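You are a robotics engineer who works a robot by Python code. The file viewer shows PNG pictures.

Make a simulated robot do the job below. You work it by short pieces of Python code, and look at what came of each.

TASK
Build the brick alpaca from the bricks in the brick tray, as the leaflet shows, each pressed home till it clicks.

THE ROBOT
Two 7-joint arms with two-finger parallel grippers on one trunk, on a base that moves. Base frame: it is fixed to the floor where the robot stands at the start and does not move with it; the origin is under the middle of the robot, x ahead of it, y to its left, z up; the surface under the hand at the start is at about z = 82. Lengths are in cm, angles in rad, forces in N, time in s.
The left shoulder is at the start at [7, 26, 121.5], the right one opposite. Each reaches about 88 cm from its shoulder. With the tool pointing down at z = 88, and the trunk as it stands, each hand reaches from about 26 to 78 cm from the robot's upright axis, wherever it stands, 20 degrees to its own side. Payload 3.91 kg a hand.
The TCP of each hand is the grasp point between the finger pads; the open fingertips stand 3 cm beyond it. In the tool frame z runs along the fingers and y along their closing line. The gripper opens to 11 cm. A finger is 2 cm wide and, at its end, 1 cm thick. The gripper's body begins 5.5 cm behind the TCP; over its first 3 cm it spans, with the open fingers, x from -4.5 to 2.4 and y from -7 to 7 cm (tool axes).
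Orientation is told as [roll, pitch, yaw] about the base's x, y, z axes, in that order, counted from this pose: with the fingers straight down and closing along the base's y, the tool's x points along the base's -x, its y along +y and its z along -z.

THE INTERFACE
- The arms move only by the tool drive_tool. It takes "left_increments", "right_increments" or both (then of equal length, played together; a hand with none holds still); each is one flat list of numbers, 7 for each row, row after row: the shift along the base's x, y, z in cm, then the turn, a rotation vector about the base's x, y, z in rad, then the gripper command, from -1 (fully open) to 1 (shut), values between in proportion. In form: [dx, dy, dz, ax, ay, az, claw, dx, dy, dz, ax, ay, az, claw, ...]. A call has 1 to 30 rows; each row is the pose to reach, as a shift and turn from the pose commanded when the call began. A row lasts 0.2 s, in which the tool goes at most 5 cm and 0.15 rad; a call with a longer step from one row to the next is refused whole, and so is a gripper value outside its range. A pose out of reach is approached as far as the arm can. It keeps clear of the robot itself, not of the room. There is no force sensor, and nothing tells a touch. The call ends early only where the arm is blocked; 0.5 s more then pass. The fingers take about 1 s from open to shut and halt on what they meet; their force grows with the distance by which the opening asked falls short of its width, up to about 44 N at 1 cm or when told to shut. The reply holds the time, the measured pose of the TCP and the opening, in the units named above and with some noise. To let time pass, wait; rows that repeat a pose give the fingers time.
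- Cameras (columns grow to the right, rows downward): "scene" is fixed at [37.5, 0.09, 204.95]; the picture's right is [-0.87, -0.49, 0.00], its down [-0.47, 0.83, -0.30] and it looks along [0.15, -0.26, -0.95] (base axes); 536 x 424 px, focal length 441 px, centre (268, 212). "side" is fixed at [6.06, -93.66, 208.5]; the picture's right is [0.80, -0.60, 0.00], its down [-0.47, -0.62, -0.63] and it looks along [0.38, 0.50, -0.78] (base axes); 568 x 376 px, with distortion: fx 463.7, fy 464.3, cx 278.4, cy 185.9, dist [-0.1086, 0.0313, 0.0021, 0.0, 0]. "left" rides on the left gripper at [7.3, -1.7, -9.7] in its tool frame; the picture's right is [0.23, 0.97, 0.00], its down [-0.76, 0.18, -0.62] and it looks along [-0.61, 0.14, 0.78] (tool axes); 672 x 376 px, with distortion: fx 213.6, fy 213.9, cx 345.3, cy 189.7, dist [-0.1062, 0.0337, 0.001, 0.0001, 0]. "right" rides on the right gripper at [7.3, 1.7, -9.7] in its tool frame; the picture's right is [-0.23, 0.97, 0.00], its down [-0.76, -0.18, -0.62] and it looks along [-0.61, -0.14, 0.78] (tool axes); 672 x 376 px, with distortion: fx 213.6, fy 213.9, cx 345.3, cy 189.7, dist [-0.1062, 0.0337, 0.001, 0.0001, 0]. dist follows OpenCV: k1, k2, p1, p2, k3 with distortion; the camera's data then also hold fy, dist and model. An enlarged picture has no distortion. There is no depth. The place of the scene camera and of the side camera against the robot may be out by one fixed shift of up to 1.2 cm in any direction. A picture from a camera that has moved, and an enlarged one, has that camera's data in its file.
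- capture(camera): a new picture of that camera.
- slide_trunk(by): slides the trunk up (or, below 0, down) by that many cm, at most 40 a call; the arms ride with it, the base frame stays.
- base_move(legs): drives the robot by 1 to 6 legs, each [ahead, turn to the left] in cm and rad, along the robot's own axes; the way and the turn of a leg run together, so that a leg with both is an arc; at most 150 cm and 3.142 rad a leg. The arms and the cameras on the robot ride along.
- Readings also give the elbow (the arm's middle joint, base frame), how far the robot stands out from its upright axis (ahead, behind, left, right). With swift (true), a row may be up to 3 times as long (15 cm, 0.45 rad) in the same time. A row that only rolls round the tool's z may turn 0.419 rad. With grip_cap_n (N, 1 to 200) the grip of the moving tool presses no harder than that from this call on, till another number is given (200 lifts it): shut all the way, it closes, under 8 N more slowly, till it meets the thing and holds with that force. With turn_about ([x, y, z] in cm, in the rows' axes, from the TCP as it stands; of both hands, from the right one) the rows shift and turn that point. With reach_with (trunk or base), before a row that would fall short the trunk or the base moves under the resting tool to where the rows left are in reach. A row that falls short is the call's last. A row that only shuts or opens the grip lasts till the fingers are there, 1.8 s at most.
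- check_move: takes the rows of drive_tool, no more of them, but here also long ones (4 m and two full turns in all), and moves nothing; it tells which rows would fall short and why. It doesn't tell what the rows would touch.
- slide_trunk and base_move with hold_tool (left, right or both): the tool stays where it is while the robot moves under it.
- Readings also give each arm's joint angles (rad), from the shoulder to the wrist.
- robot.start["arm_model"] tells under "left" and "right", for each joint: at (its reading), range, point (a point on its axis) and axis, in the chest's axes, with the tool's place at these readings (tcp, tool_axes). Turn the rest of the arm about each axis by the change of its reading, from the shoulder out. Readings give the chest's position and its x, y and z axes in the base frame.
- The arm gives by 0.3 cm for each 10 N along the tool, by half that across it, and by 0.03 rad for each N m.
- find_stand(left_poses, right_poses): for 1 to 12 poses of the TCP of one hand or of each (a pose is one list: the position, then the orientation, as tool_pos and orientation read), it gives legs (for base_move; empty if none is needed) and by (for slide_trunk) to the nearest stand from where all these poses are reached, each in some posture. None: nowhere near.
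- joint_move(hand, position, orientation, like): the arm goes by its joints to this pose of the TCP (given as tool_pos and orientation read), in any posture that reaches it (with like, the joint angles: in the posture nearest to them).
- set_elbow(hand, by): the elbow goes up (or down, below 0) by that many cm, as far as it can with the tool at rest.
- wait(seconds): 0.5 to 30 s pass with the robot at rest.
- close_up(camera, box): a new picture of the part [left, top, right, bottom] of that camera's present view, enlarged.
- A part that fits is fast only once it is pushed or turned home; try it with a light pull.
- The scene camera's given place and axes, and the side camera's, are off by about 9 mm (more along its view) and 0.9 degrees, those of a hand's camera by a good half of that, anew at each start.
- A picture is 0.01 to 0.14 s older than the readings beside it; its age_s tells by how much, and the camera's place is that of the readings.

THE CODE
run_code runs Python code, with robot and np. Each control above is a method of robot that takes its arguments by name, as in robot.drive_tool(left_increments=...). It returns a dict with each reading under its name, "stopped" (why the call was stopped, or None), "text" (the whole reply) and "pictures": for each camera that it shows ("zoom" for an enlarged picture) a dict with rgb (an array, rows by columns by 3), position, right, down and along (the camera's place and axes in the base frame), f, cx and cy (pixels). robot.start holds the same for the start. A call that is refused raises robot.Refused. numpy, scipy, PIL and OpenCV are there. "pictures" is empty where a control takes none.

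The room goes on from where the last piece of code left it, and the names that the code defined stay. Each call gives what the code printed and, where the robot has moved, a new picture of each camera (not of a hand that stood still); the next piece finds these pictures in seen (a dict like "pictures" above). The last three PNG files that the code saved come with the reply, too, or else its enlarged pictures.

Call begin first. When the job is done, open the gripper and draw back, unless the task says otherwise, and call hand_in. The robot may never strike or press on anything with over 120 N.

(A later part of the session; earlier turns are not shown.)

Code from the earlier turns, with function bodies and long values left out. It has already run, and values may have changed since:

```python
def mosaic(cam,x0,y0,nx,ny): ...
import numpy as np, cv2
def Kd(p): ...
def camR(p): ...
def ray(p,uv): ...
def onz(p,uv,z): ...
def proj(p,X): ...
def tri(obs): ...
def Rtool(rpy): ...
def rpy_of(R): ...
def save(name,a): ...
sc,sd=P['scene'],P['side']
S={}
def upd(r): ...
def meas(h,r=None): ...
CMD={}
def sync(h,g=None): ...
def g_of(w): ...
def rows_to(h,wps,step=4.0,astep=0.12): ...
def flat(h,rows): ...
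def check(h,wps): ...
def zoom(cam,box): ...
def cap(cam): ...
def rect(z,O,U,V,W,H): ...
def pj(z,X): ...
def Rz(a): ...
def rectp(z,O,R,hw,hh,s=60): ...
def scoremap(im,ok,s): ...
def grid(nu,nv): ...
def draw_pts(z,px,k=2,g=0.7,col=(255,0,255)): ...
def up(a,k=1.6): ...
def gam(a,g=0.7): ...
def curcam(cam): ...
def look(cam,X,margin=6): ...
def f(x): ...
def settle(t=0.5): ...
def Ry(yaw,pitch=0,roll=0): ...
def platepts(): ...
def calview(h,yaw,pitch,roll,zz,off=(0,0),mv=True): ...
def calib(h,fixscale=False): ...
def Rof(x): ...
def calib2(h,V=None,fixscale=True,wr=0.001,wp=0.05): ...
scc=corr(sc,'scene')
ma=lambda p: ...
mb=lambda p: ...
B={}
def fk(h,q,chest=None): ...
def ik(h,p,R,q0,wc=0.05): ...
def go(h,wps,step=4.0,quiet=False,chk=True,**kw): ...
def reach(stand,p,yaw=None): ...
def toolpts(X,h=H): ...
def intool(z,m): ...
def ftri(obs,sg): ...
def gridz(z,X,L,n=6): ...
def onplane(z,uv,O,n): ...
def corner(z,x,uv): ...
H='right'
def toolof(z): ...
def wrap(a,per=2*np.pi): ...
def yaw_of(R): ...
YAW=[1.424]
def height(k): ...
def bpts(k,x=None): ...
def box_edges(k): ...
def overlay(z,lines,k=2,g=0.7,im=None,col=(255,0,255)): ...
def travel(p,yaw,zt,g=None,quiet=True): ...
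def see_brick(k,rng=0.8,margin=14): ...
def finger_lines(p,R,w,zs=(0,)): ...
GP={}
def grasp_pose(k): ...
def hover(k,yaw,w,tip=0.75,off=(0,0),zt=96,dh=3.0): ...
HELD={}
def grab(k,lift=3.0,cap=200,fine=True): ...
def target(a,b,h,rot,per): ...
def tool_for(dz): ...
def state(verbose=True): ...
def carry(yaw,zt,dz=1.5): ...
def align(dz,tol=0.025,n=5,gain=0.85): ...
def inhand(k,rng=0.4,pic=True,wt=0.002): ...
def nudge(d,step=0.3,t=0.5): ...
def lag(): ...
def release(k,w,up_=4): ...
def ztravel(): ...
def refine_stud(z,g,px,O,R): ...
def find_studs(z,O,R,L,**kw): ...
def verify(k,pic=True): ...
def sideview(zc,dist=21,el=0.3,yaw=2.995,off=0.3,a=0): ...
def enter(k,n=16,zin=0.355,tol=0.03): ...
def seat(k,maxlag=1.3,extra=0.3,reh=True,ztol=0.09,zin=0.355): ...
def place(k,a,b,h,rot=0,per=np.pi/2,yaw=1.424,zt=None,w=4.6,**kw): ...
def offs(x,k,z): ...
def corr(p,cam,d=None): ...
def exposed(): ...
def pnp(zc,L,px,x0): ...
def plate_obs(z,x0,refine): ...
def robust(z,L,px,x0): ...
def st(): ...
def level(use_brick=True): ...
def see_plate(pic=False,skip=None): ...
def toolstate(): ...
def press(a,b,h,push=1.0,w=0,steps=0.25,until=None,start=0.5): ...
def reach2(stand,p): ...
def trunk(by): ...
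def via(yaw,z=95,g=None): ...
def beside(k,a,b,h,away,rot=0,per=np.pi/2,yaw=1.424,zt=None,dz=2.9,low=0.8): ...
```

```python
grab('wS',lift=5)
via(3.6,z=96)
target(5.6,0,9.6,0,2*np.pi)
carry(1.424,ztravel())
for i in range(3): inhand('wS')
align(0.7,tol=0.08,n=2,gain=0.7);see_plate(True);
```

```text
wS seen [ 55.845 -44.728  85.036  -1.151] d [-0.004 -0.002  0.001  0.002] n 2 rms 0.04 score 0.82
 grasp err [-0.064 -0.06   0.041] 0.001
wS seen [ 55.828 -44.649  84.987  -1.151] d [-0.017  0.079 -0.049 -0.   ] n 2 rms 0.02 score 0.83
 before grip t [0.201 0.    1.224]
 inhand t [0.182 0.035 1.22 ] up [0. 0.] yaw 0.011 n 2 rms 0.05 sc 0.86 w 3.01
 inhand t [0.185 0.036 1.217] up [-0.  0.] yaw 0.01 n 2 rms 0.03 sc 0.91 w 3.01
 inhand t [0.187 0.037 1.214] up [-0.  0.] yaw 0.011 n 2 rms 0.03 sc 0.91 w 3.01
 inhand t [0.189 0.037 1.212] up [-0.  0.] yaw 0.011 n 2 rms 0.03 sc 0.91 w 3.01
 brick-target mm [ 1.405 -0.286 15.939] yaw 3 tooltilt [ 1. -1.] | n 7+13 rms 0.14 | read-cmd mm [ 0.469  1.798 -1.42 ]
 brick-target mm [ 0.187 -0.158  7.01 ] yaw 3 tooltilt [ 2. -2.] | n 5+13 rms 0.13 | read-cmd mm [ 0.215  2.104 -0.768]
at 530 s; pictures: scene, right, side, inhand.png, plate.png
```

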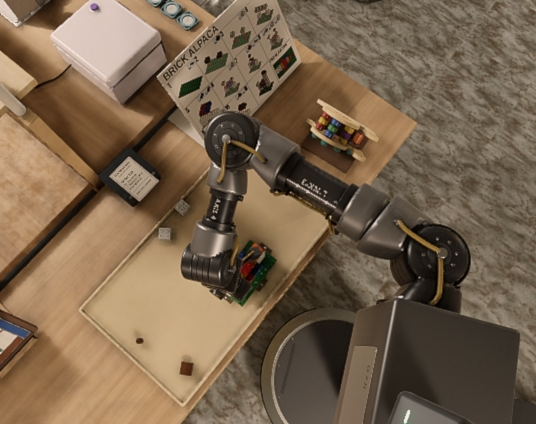

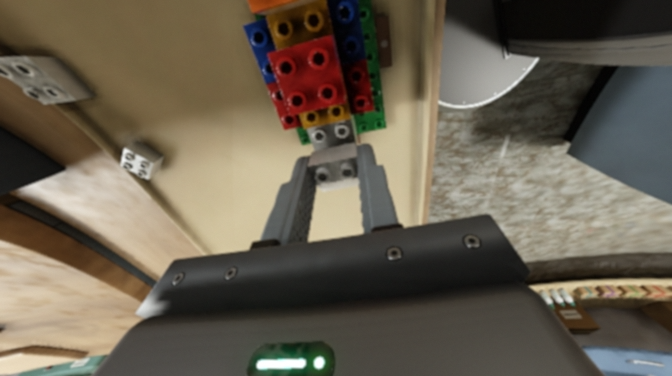

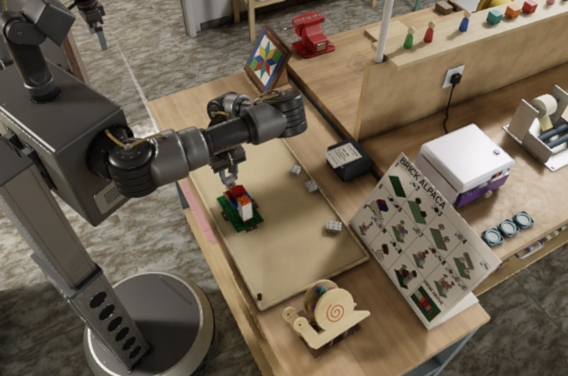

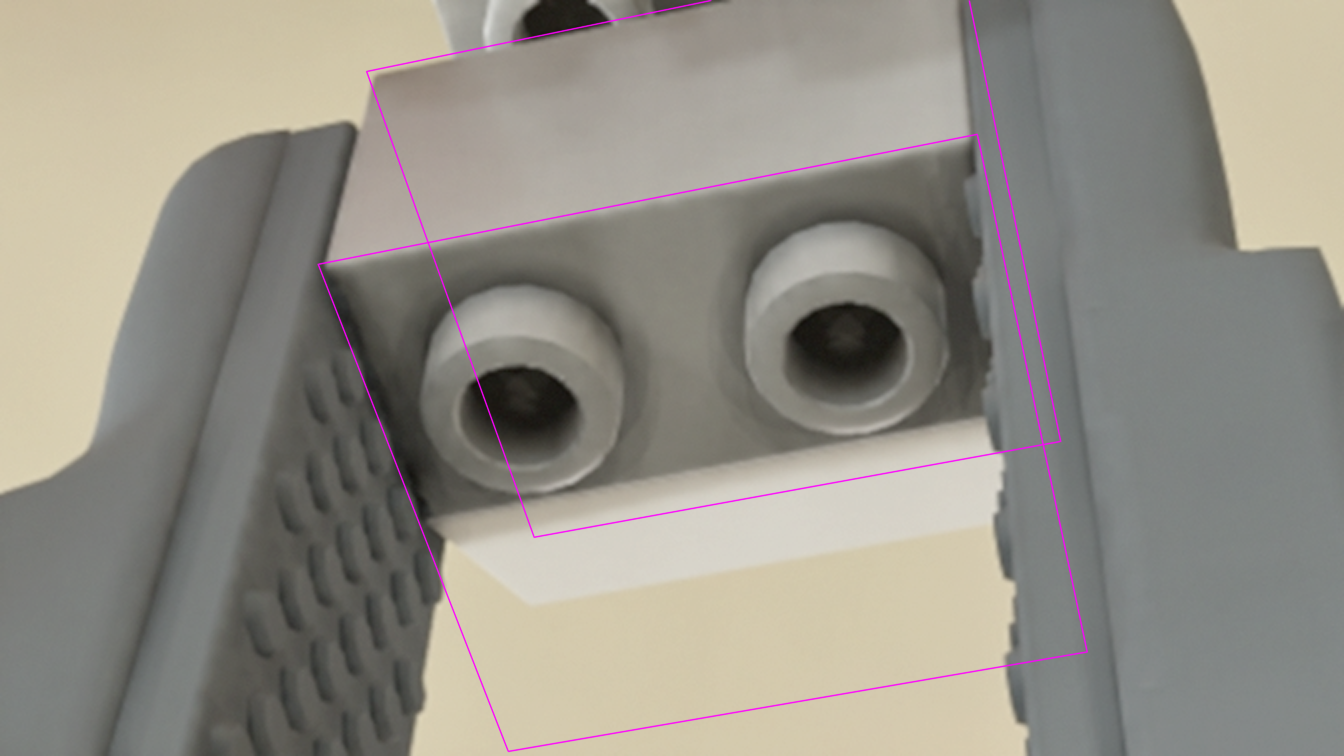

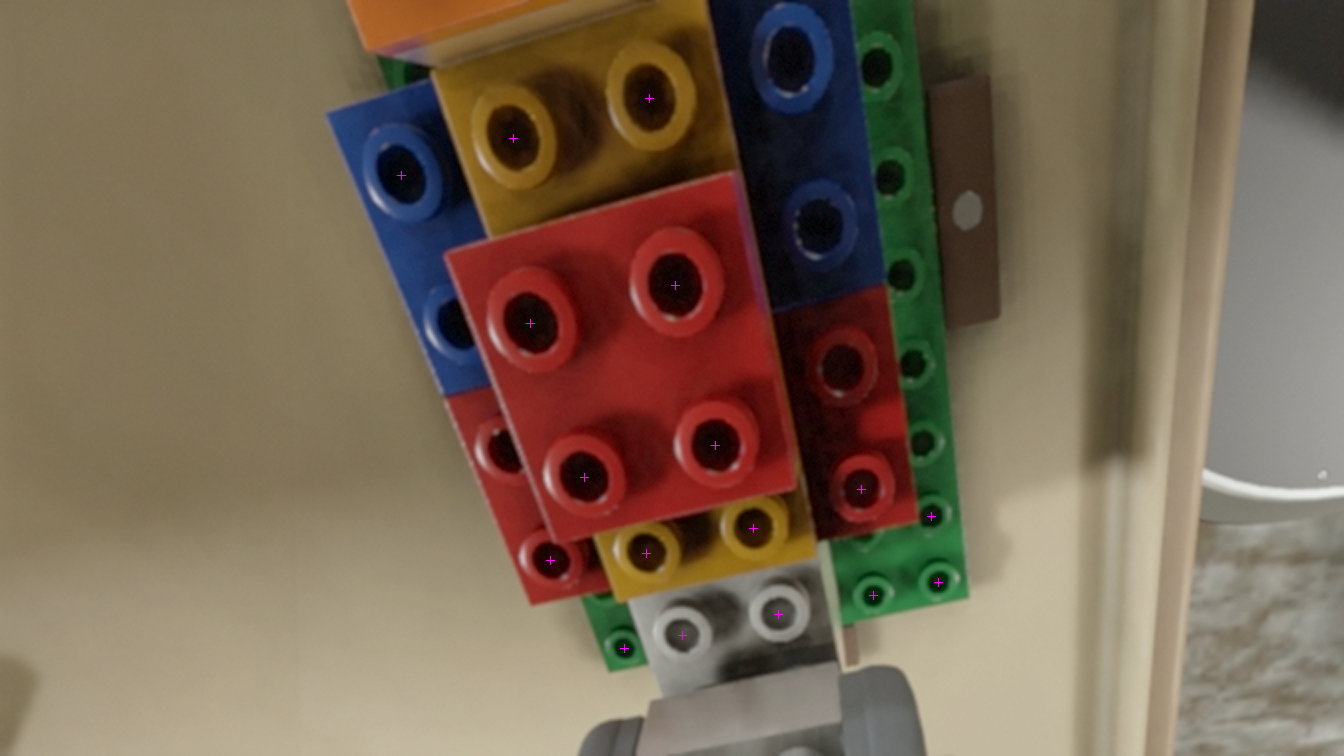

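```python
seat('wS',zin=0.34,maxlag=0.9,extra=0.3);release('wS',4.4)
```

```text
brick-target mm [ 0.194 -0.182  6.998] yaw 2 tooltilt [ 2. -2.] | n 4+13 rms 0.14 | read-cmd mm [ 0.215  2.104 -0.768]
 brick-target mm [ 0.264 -0.171  4.798] yaw 3 tooltilt [ 2. -2.] | n 4+13 rms 0.13 | read-cmd mm [ 1.498  1.982 -0.702]
 brick-target mm [0.144 0.017 3.486] yaw 1 tooltilt [ 2. -2.] | n 4+13 rms 0.15 | read-cmd mm [ 0.745  1.608 -0.679]
 brick-target mm [ 0.196 -0.024  2.713] yaw 1 tooltilt [ 2. -2.] | n 4+13 rms 0.17 | read-cmd mm [ 0.313  1.722 -0.736]
 inhand t [0.19  0.036 1.21 ] up [-0.  0.] yaw 0.01 n 2 rms 0.02 sc 0.91 w 3.01
 brick-target mm [0.204 0.022 0.942] yaw 2 tooltilt [ 3. -2.] | n 3+13 rms 0.13 | read-cmd mm [-0.062  1.939 -0.017]
 inhand t [0.191 0.037 1.208] up [-0.  0.] yaw 0.011 n 2 rms 0.02 sc 0.91 w 3.01
 brick-target mm [ 0.18   0.031 -0.321] yaw 2 tooltilt [ 2. -1.] | n 3+13 rms 0.12 | read-cmd mm [1.113 1.522 0.735]
 brick-target mm [ 0.194  0.128 -0.455] yaw 2 tooltilt [1. 4.] | n 5+13 rms 0.13 | read-cmd mm [0.653 1.824 4.997]
VERIFY wS free mm [-0.427  0.169  0.5  ] yaw 4 n 2 rms 0.0
   height only mm [-0.381] rms 0.3
at 541 s; pictures: scene, right, side, verify.png
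```

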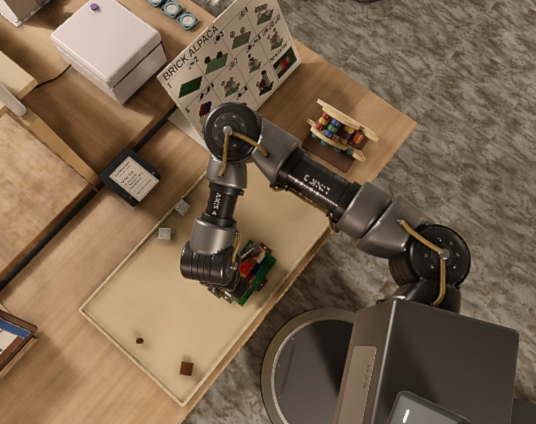

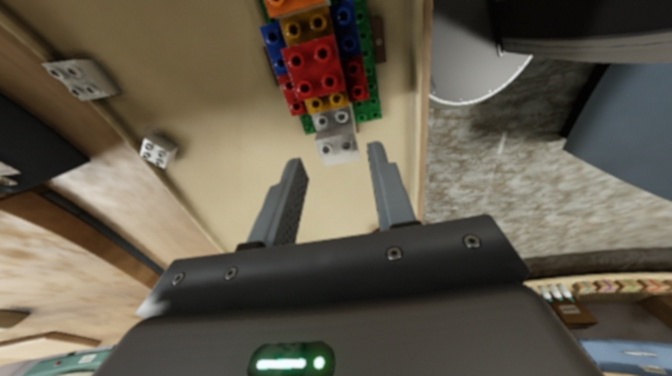

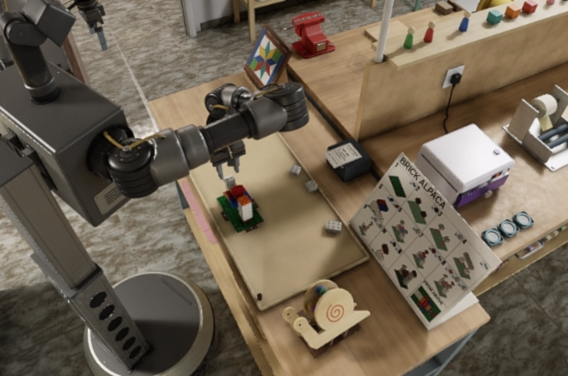

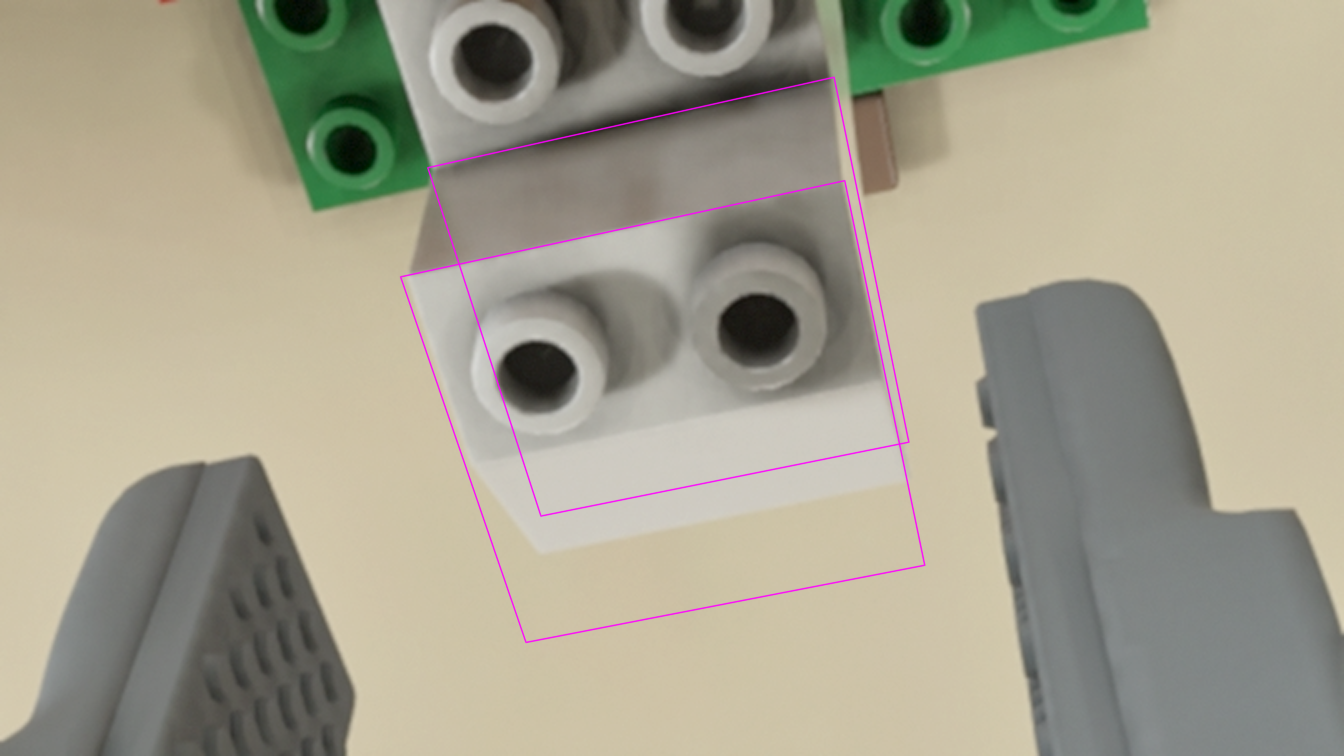

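```python
z=hover('wC',2.967,4.4,tip=0.5,zt=ztravel(),dh=5)
```

```text
wC seen [ 75.447 -19.786  85.045   1.395] d [-0.098  0.218  0.095 -0.   ] n 4 rms 0.05 score 0.95
joints [1.487, 0.49, -2.161, 1.037, -0.981, 0.236, -0.501]
at 546 s; pictures: scene, right, side, hover.png
```

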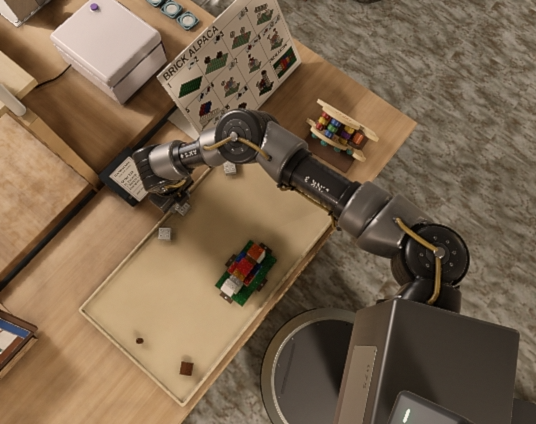

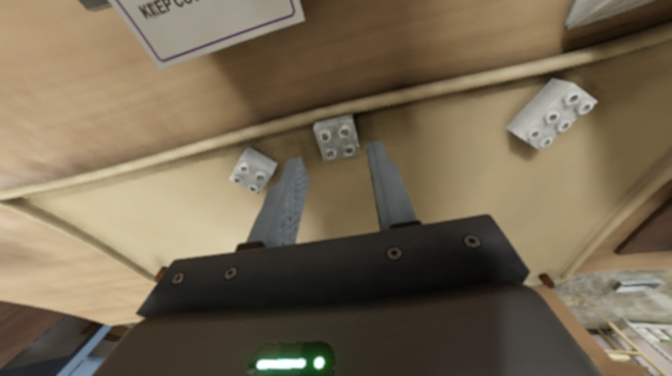

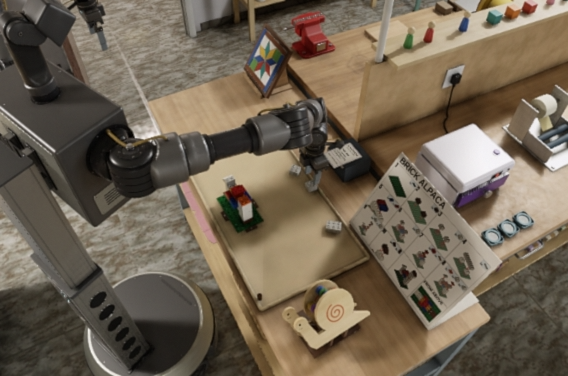

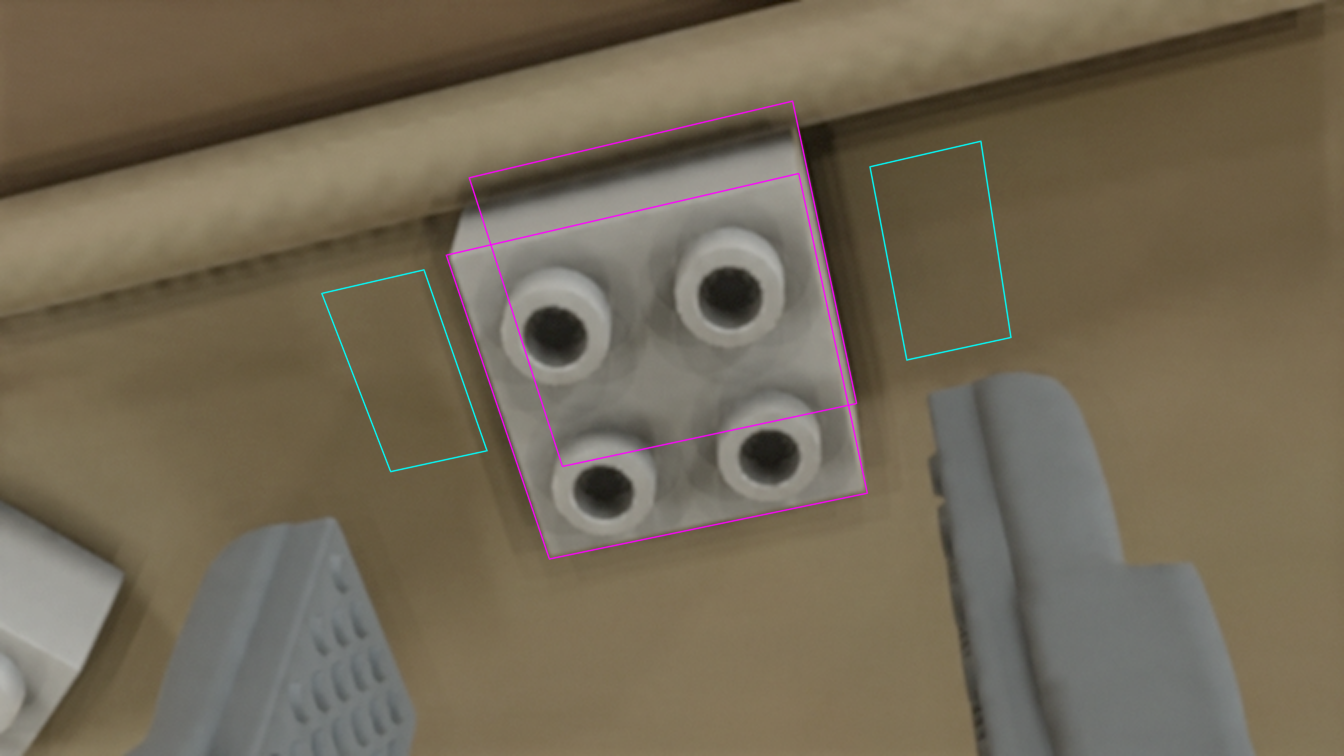

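```python
pr=corr(seen['right'],'right');sdc=corr(sd,'side')
for a in [(160,66),(303,19)]:
    for b in [(131,202),(155,178),(128,155),(105,179)]:
        X,e=tri([(pr,a),(scc,b)])
        if e[0]<0.6: print(a,b,X,e)
print(pr['position'])
```

```text
(303, 19) (155, 178) [ 83.431 -22.062  92.166] [0.27904157202177055, 0.2790415720217625]
[ 82.379 -23.384 100.977]
at 546 s; pictures: none, as the robot has not moved
```

```python
def grab(k,lift=3.0,cap=200,fine=True,away=(0,0)):
    p,y=grasp_pose(k)
    go(H,[dict(p=p+[0,0,0.6],R=Ry(y),step=1.5),dict(p=p,step=0.4)],quiet=True);YAW[0]=y;settle(0.5)
    z=see_brick(k,rng=0.4)
    if fine:
        p,y=grasp_pose(k);tp,tR=toolof(z);e=p-tp
        print(' grasp err',e,round(wrap(y-yaw_of(tR)),3))
        if np.abs(e).max()>0.05:
            go(H,dict(p=CMD[H]['p']+e,R=Ry(y)),quiet=True);settle(0.5);YAW[0]=y
            z=see_brick(k,rng=0.4)
    tp,tR=toolof(z);x=B[k]['x']
    HELD.update(k=k,t=tR.T@(x[:3]-tp),R=tR.T@Rz(x[3]))
    print(' before grip t',HELD['t'])
    go(H,dict(g=1),quiet=True,grip_cap_n=cap);settle(0.5)
    go(H,[dict(p=CMD[H]['p']+np.r_[away,0.4],step=0.25),dict(p=CMD[H]['p']+np.r_[away,lift],step=1.5)],quiet=True);settle(0.5)
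    inhand(k)
travel(np.array([70,-20,100]),1.4,100)
z=hover('wC',-0.175,4.4,tip=0.5,zt=100,dh=3)
grab('wC',lift=5,away=(-0.4,0.05))
travel(np.array([64,-20,103]),2.0,103)
place('wC',-4.8,0,12.16,yaw=4.566,zin=0.34)
```

```text
wC seen [ 75.493 -19.867  85.052   1.394] d [ 0.046 -0.081  0.102 -0.001] n 4 rms 0.13 score 0.94
joints [1.353, 0.492, -1.89, 0.902, -1.114, 0.106, 2.466]
wC seen [ 75.477 -19.809  85.011   1.392] d [-0.016  0.058 -0.041 -0.002] n 4 rms 0.47 score 0.86
 grasp err [-0.203 -0.052  0.071] -0.002
wC seen [ 75.599 -19.937  85.041   1.395] d [ 0.121 -0.128  0.03   0.004] n 4 rms 0.28 score 0.86
 before grip t [-0.017  0.01   1.254]
 inhand t [0.007 0.037 1.209] up [ 0.003 -0.001] yaw 0.003 n 4 rms 0.39 sc 0.91 w 3.02
 inhand t [0.004 0.038 1.219] up [ 0.002 -0.   ] yaw 0.001 n 4 rms 0.22 sc 0.87 w 3.02
 brick-target mm [ 0.626  0.746 14.864] yaw 2 tooltilt [0. 2.] | n 12+15 rms 0.15 | read-cmd mm [ 1.123  0.627 -1.263]
 brick-target mm [0.207 0.269 7.397] yaw 2 tooltilt [0. 2.] | n 12+13 rms 0.14 | read-cmd mm [ 2.104  0.202 -1.999]
 brick-target mm [0.246 0.261 7.426] yaw 1 tooltilt [0. 2.] | n 11+15 rms 0.14 | read-cmd mm [ 2.104  0.202 -1.999]
 brick-target mm [0.268 0.056 4.28 ] yaw 1 tooltilt [0. 2.] | n 12+13 rms 0.12 | read-cmd mm [ 0.875  0.174 -2.411]
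 brick-target mm [ 0.248 -0.014  4.214] yaw 1 tooltilt [0. 2.] | n 12+15 rms 0.15 | read-cmd mm [ 0.958  0.27  -2.116]
 brick-target mm [ 0.237 -0.003  4.21 ] yaw 1 tooltilt [0. 2.] | n 12+14 rms 0.12 | read-cmd mm [ 0.997  0.441 -1.818]
 brick-target mm [-0.106  0.626  4.224] yaw 2 tooltilt [-0.  2.] | n 10+15 rms 0.14 | read-cmd mm [ 0.838  0.814 -0.181]
 brick-target mm [0.052 0.234 3.24 ] yaw 0 tooltilt [0. 2.] | n 11+15 rms 0.15 | read-cmd mm [-0.196  1.202 -2.135]
 inhand t [0.002 0.037 1.222] up [0.002 0.   ] yaw 0.002 n 4 rms 0.21 sc 0.87 w 3.02
 brick-target mm [0.053 0.279 2.11 ] yaw 0 tooltilt [1. 3.] | n 11+14 rms 0.15 | read-cmd mm [-0.325  1.071  0.489]
 inhand t [0.003 0.037 1.221] up [0.002 0.   ] yaw 0.002 n 4 rms 0.23 sc 0.87 w 3.02
 brick-target mm [0.117 0.285 1.064] yaw 0 tooltilt [1. 4.] | n 11+15 rms 0.14 | read-cmd mm [1.29  1.214 1.226]
 inhand t [0.002 0.037 1.221] up [ 0.002 -0.   ] yaw 0.001 n 4 rms 0.22 sc 0.87 w 3.02
 brick-target mm [ 0.097  0.306 -0.337] yaw 1 tooltilt [1. 4.] | n 10+14 rms 0.12 | read-cmd mm [-0.797  1.284  2.718]
 brick-target mm [ 0.107  0.302 -0.217] yaw 1 tooltilt [1. 4.] | n 10+15 rms 0.16 | read-cmd mm [-0.85   1.217  5.68 ]
VERIFY wC free mm [-0.034  0.596 -0.086] yaw -2 n 4 rms 0.09
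   height only mm [0.332] rms 1.73
at 587 s; pictures: scene, right, side, hover.png, inhand.png, verify.png
```

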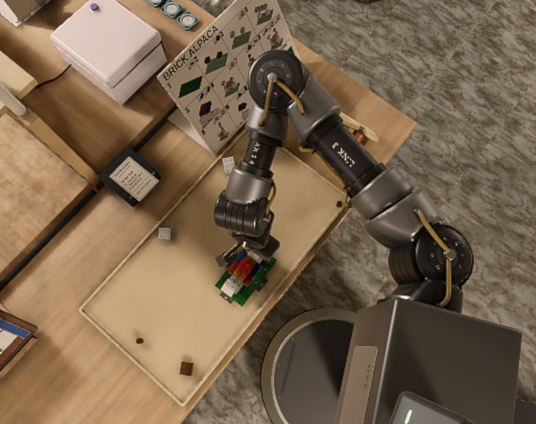

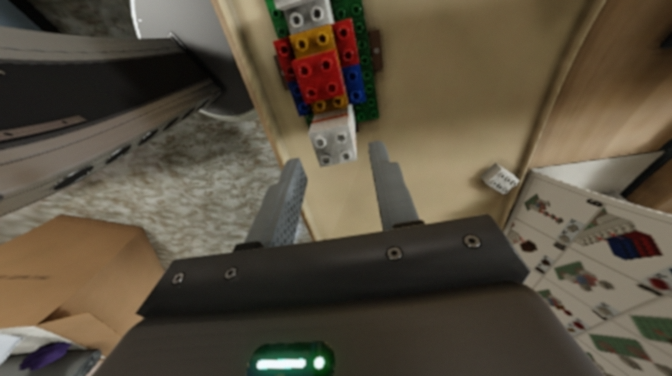

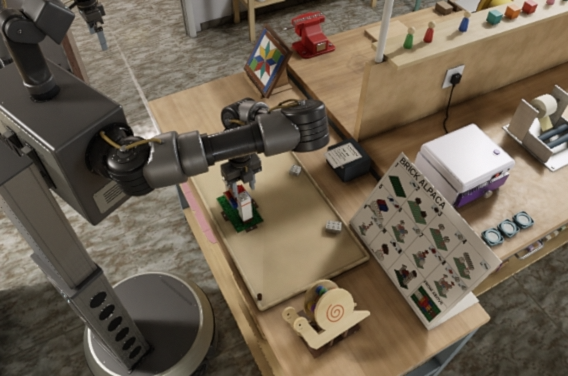

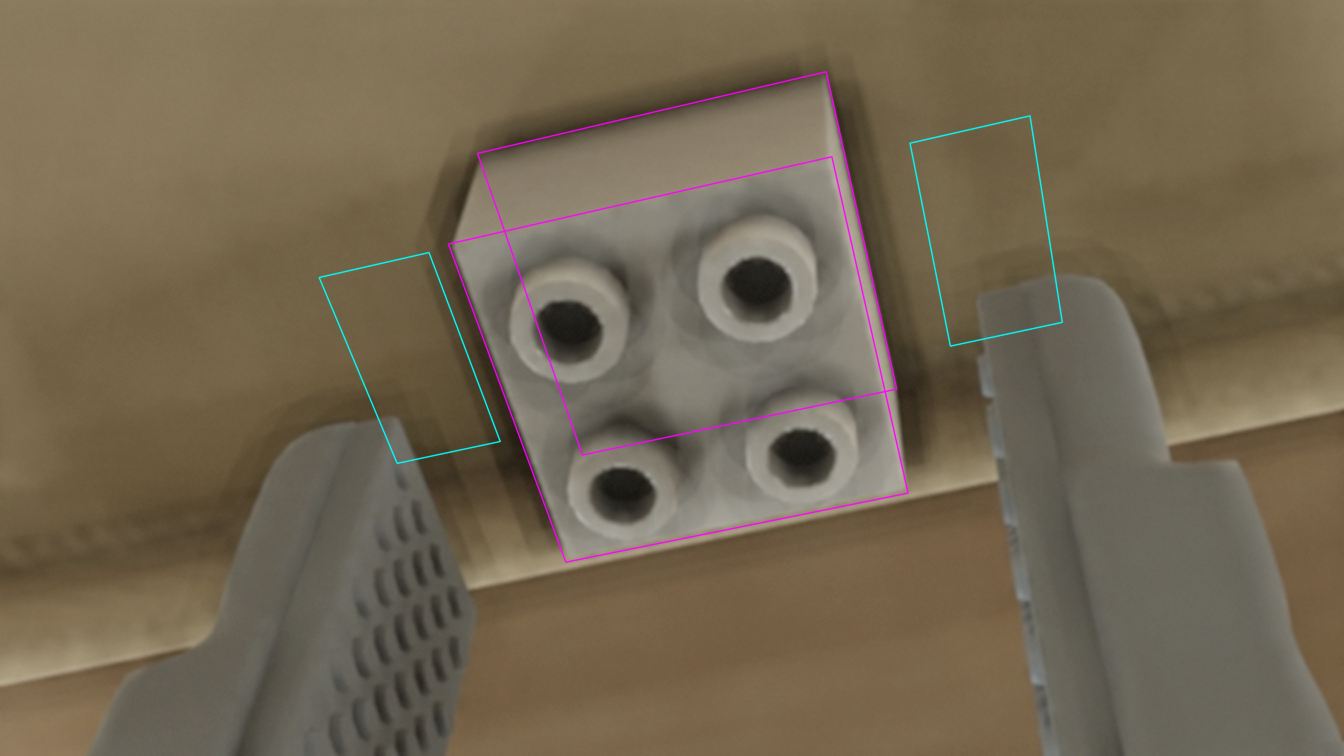

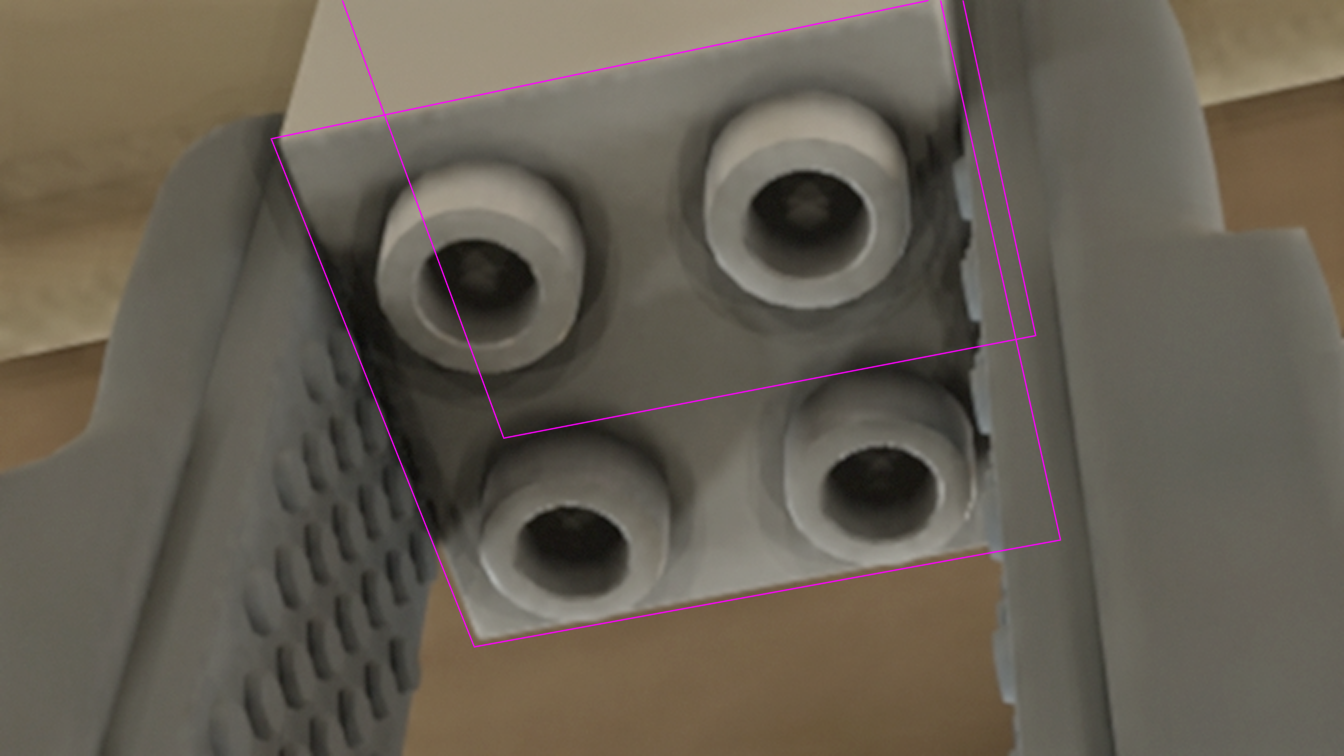

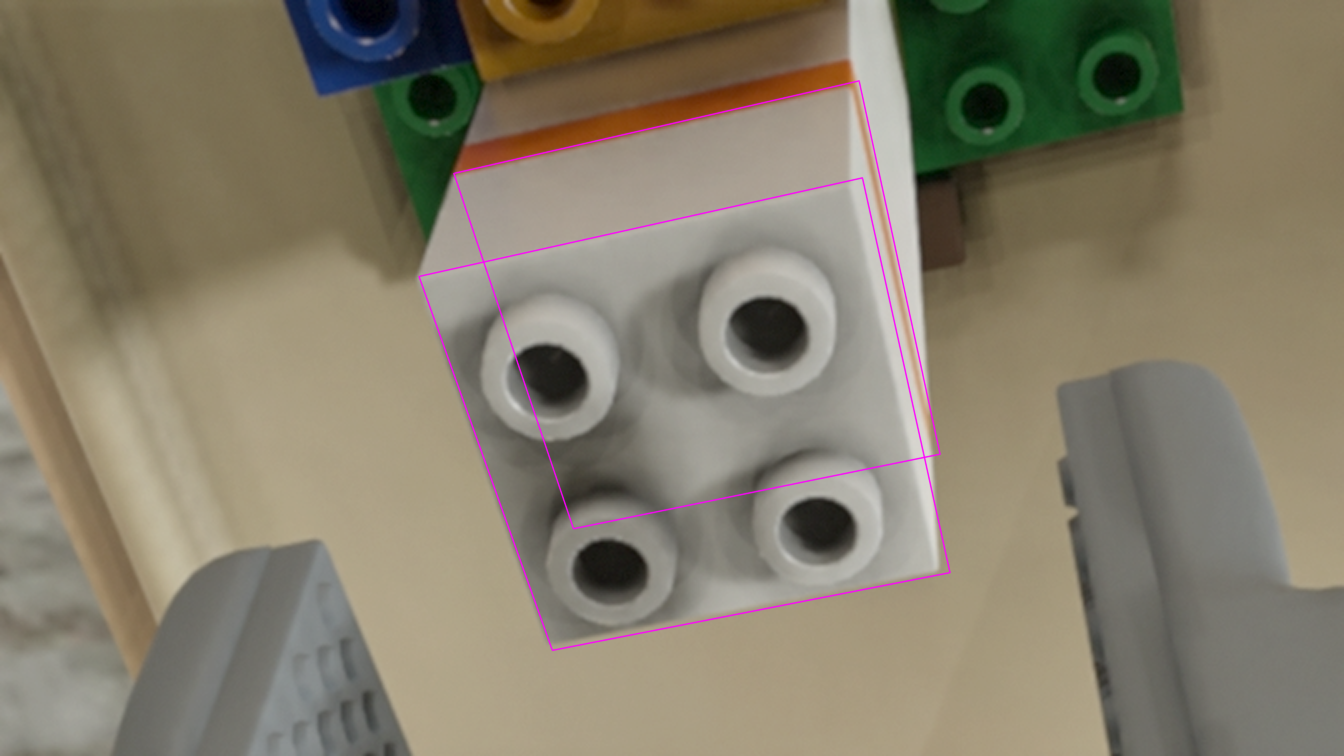

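```python
settle(1);verify('wC',pic=False);verify('wC',pic=False)
travel(np.array([64,-15,104]),3.0,104)
z=hover('wG',2.074,4.4,tip=0.5,zt=ztravel(),dh=4)
```

```text
VERIFY wC free mm [-0.039  0.659 -0.149] yaw -2 n 4 rms 0.1
   height only mm [0.314] rms 1.92
VERIFY wC free mm [-0.03   0.641 -0.153] yaw -2 n 4 rms 0.1
   height only mm [0.283] rms 1.88
wG seen [ 75.476 -10.783  85.024   0.503] d [-0.123  0.193  0.074 -0.   ] n 4 rms 0.07 score 0.88
joints [1.401, 0.29, -2.039, 0.831, -1.072, 0.213, 0.382]
at 596 s; pictures: scene, right, side, hover.png
```

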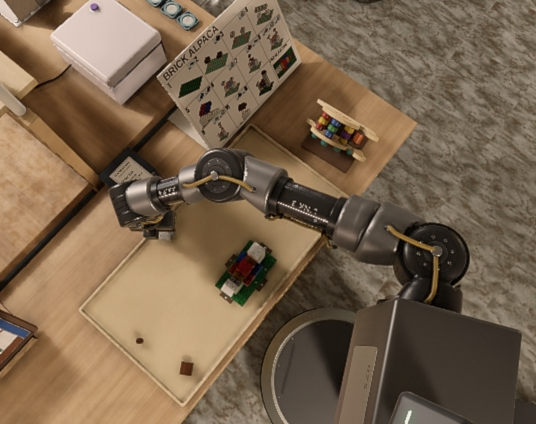

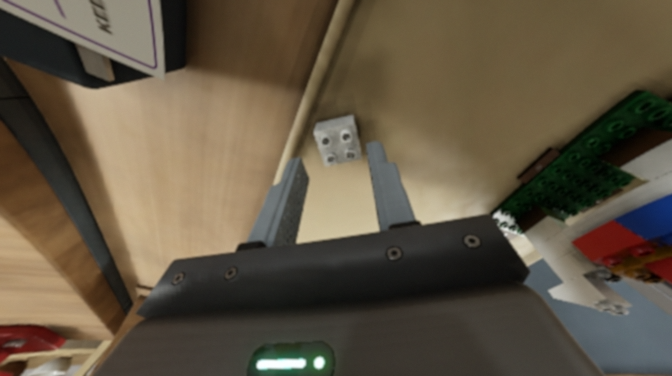

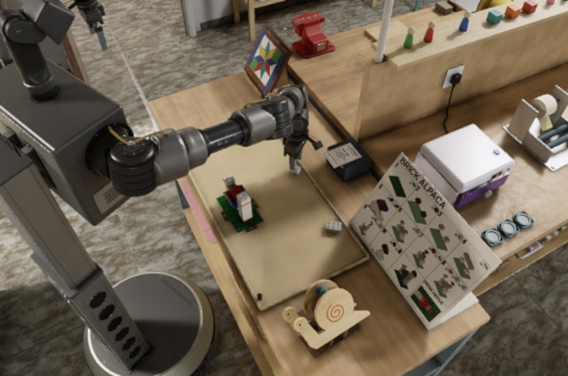

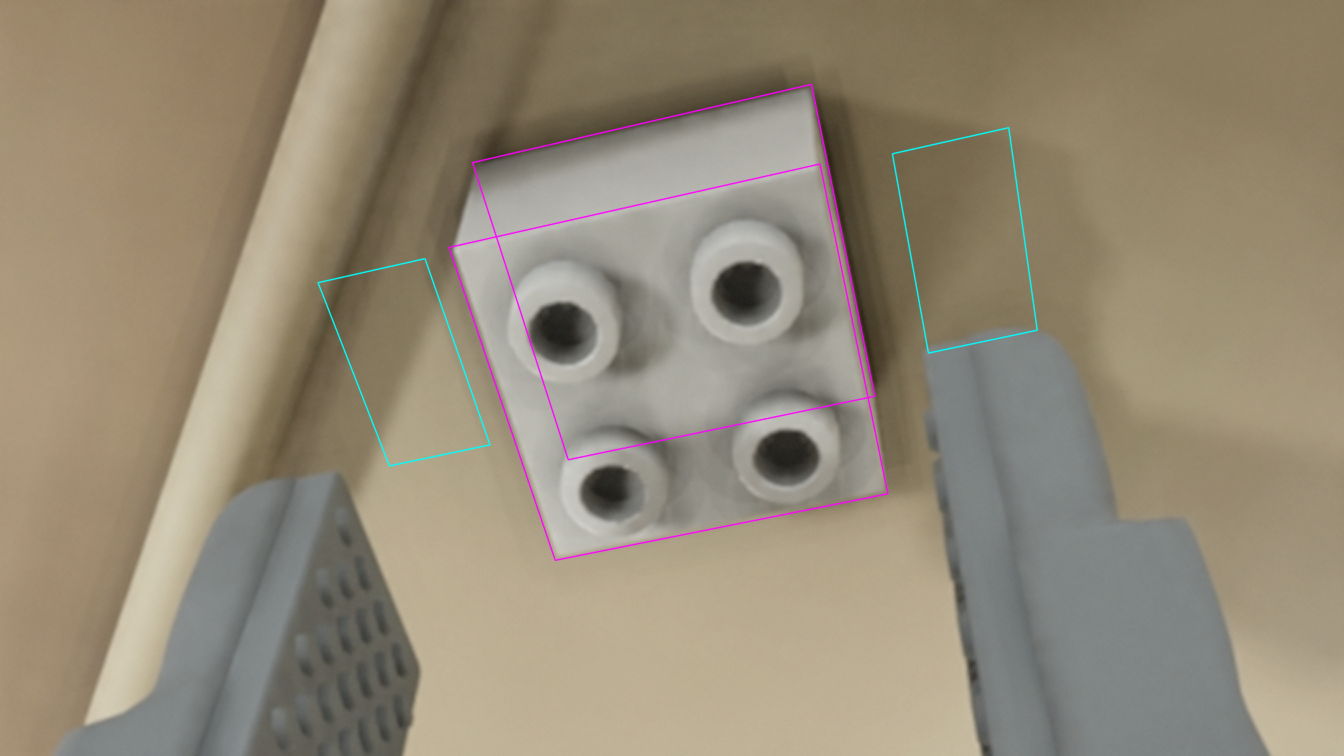

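```python
z=hover('wG',0.503,4.2,tip=0.5,zt=93,dh=3)
```

```text
wG seen [ 75.612 -10.889  85.08    0.502] d [ 0.136 -0.106  0.13  -0.001] n 4 rms 0.16 score 0.95
joints [1.274, 0.283, -1.651, 0.663, -1.244, -0.044, 1.707]
at 601 s; pictures: scene, right, side, hover.png
```

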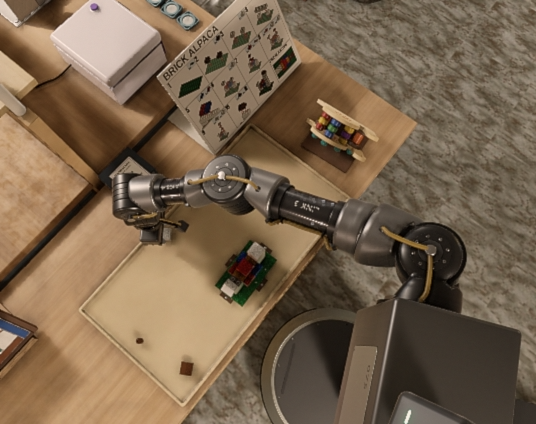

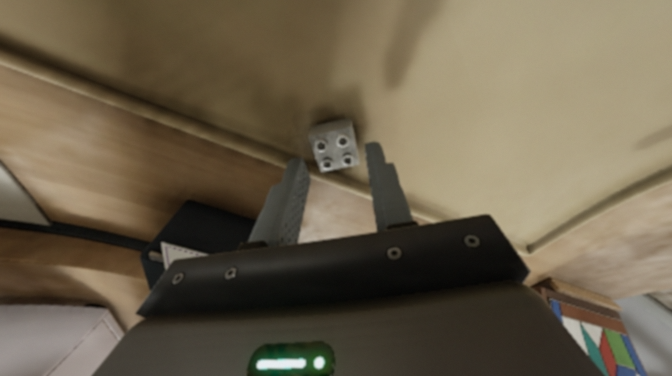

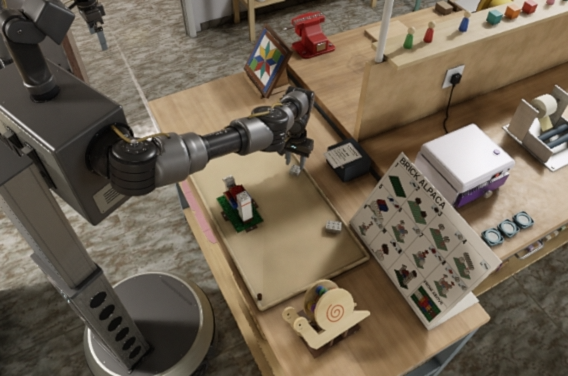

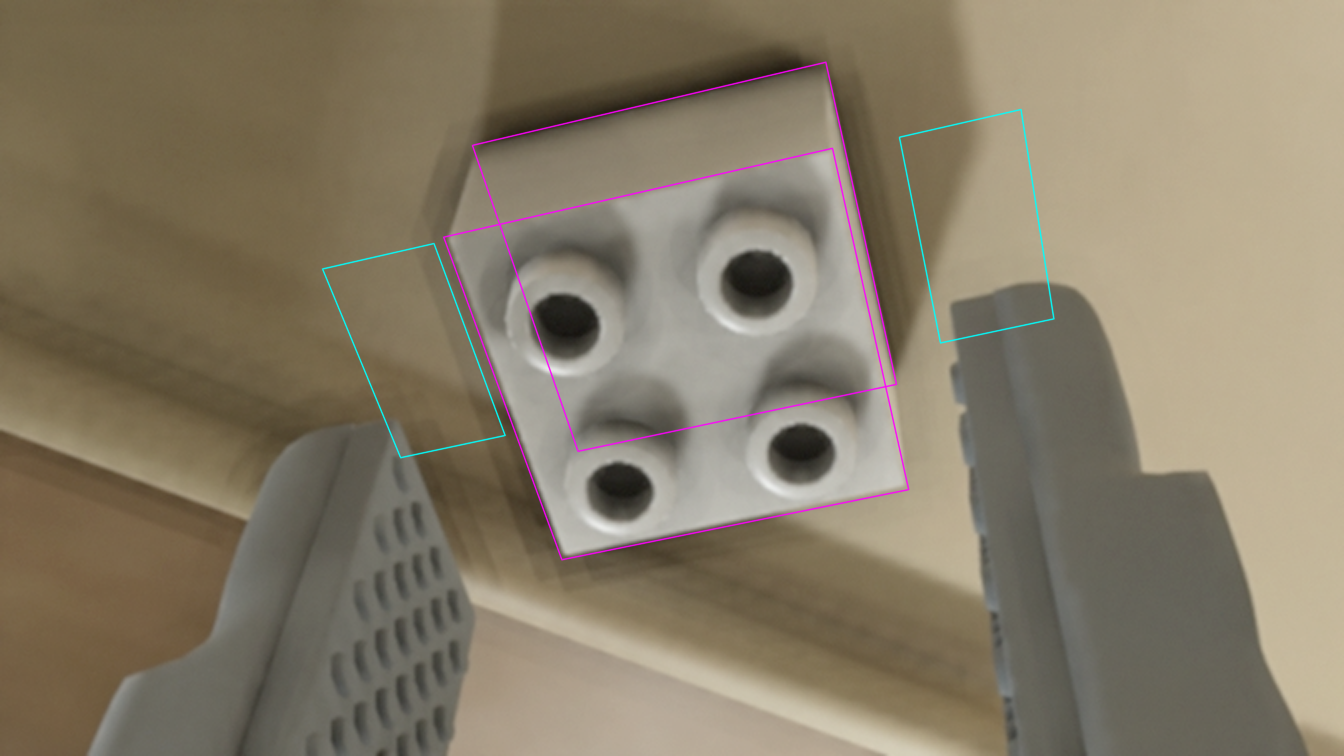

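```python
GP['wG']['off']=(-0.15,0)
grab('wG',lift=5,away=(-0.2,0))
travel(np.array([64,-17,104]),2.0,104)
target(-4.8,0,14.08,0,np.pi/2)
carry(4.566,ztravel(),dz=5.5);inhand('wG',pic=False)
verify('wC');see_plate(True,skip='wC');
```

```text
wG seen [ 75.609 -10.812  84.97    0.502] d [-0.003  0.077 -0.11  -0.   ] n 4 rms 0.28 score 0.88
 grasp err [-0.256 -0.045 -0.029] 0.001
wG seen [ 75.442 -10.854  84.943   0.499] d [-0.168 -0.041 -0.026 -0.003] n 4 rms 0.27 score 0.88
 before grip t [-0.173 -0.053  1.214]
 inhand t [-0.134  0.041  1.168] up [ 0.004 -0.001] yaw 0.004 n 4 rms 0.49 sc 0.91 w 3.05
 inhand t [-0.123  0.042  1.162] up [ 0.003 -0.001] yaw 0.003 n 4 rms 0.33 sc 0.88 w 3.03
VERIFY wC free mm [-0.006  0.553 -0.025] yaw -3 n 2 rms 0.0
   height only mm [0.423] rms 1.5
at 618 s; pictures: scene, right, side, inhand.png, verify.png, plate.png
```

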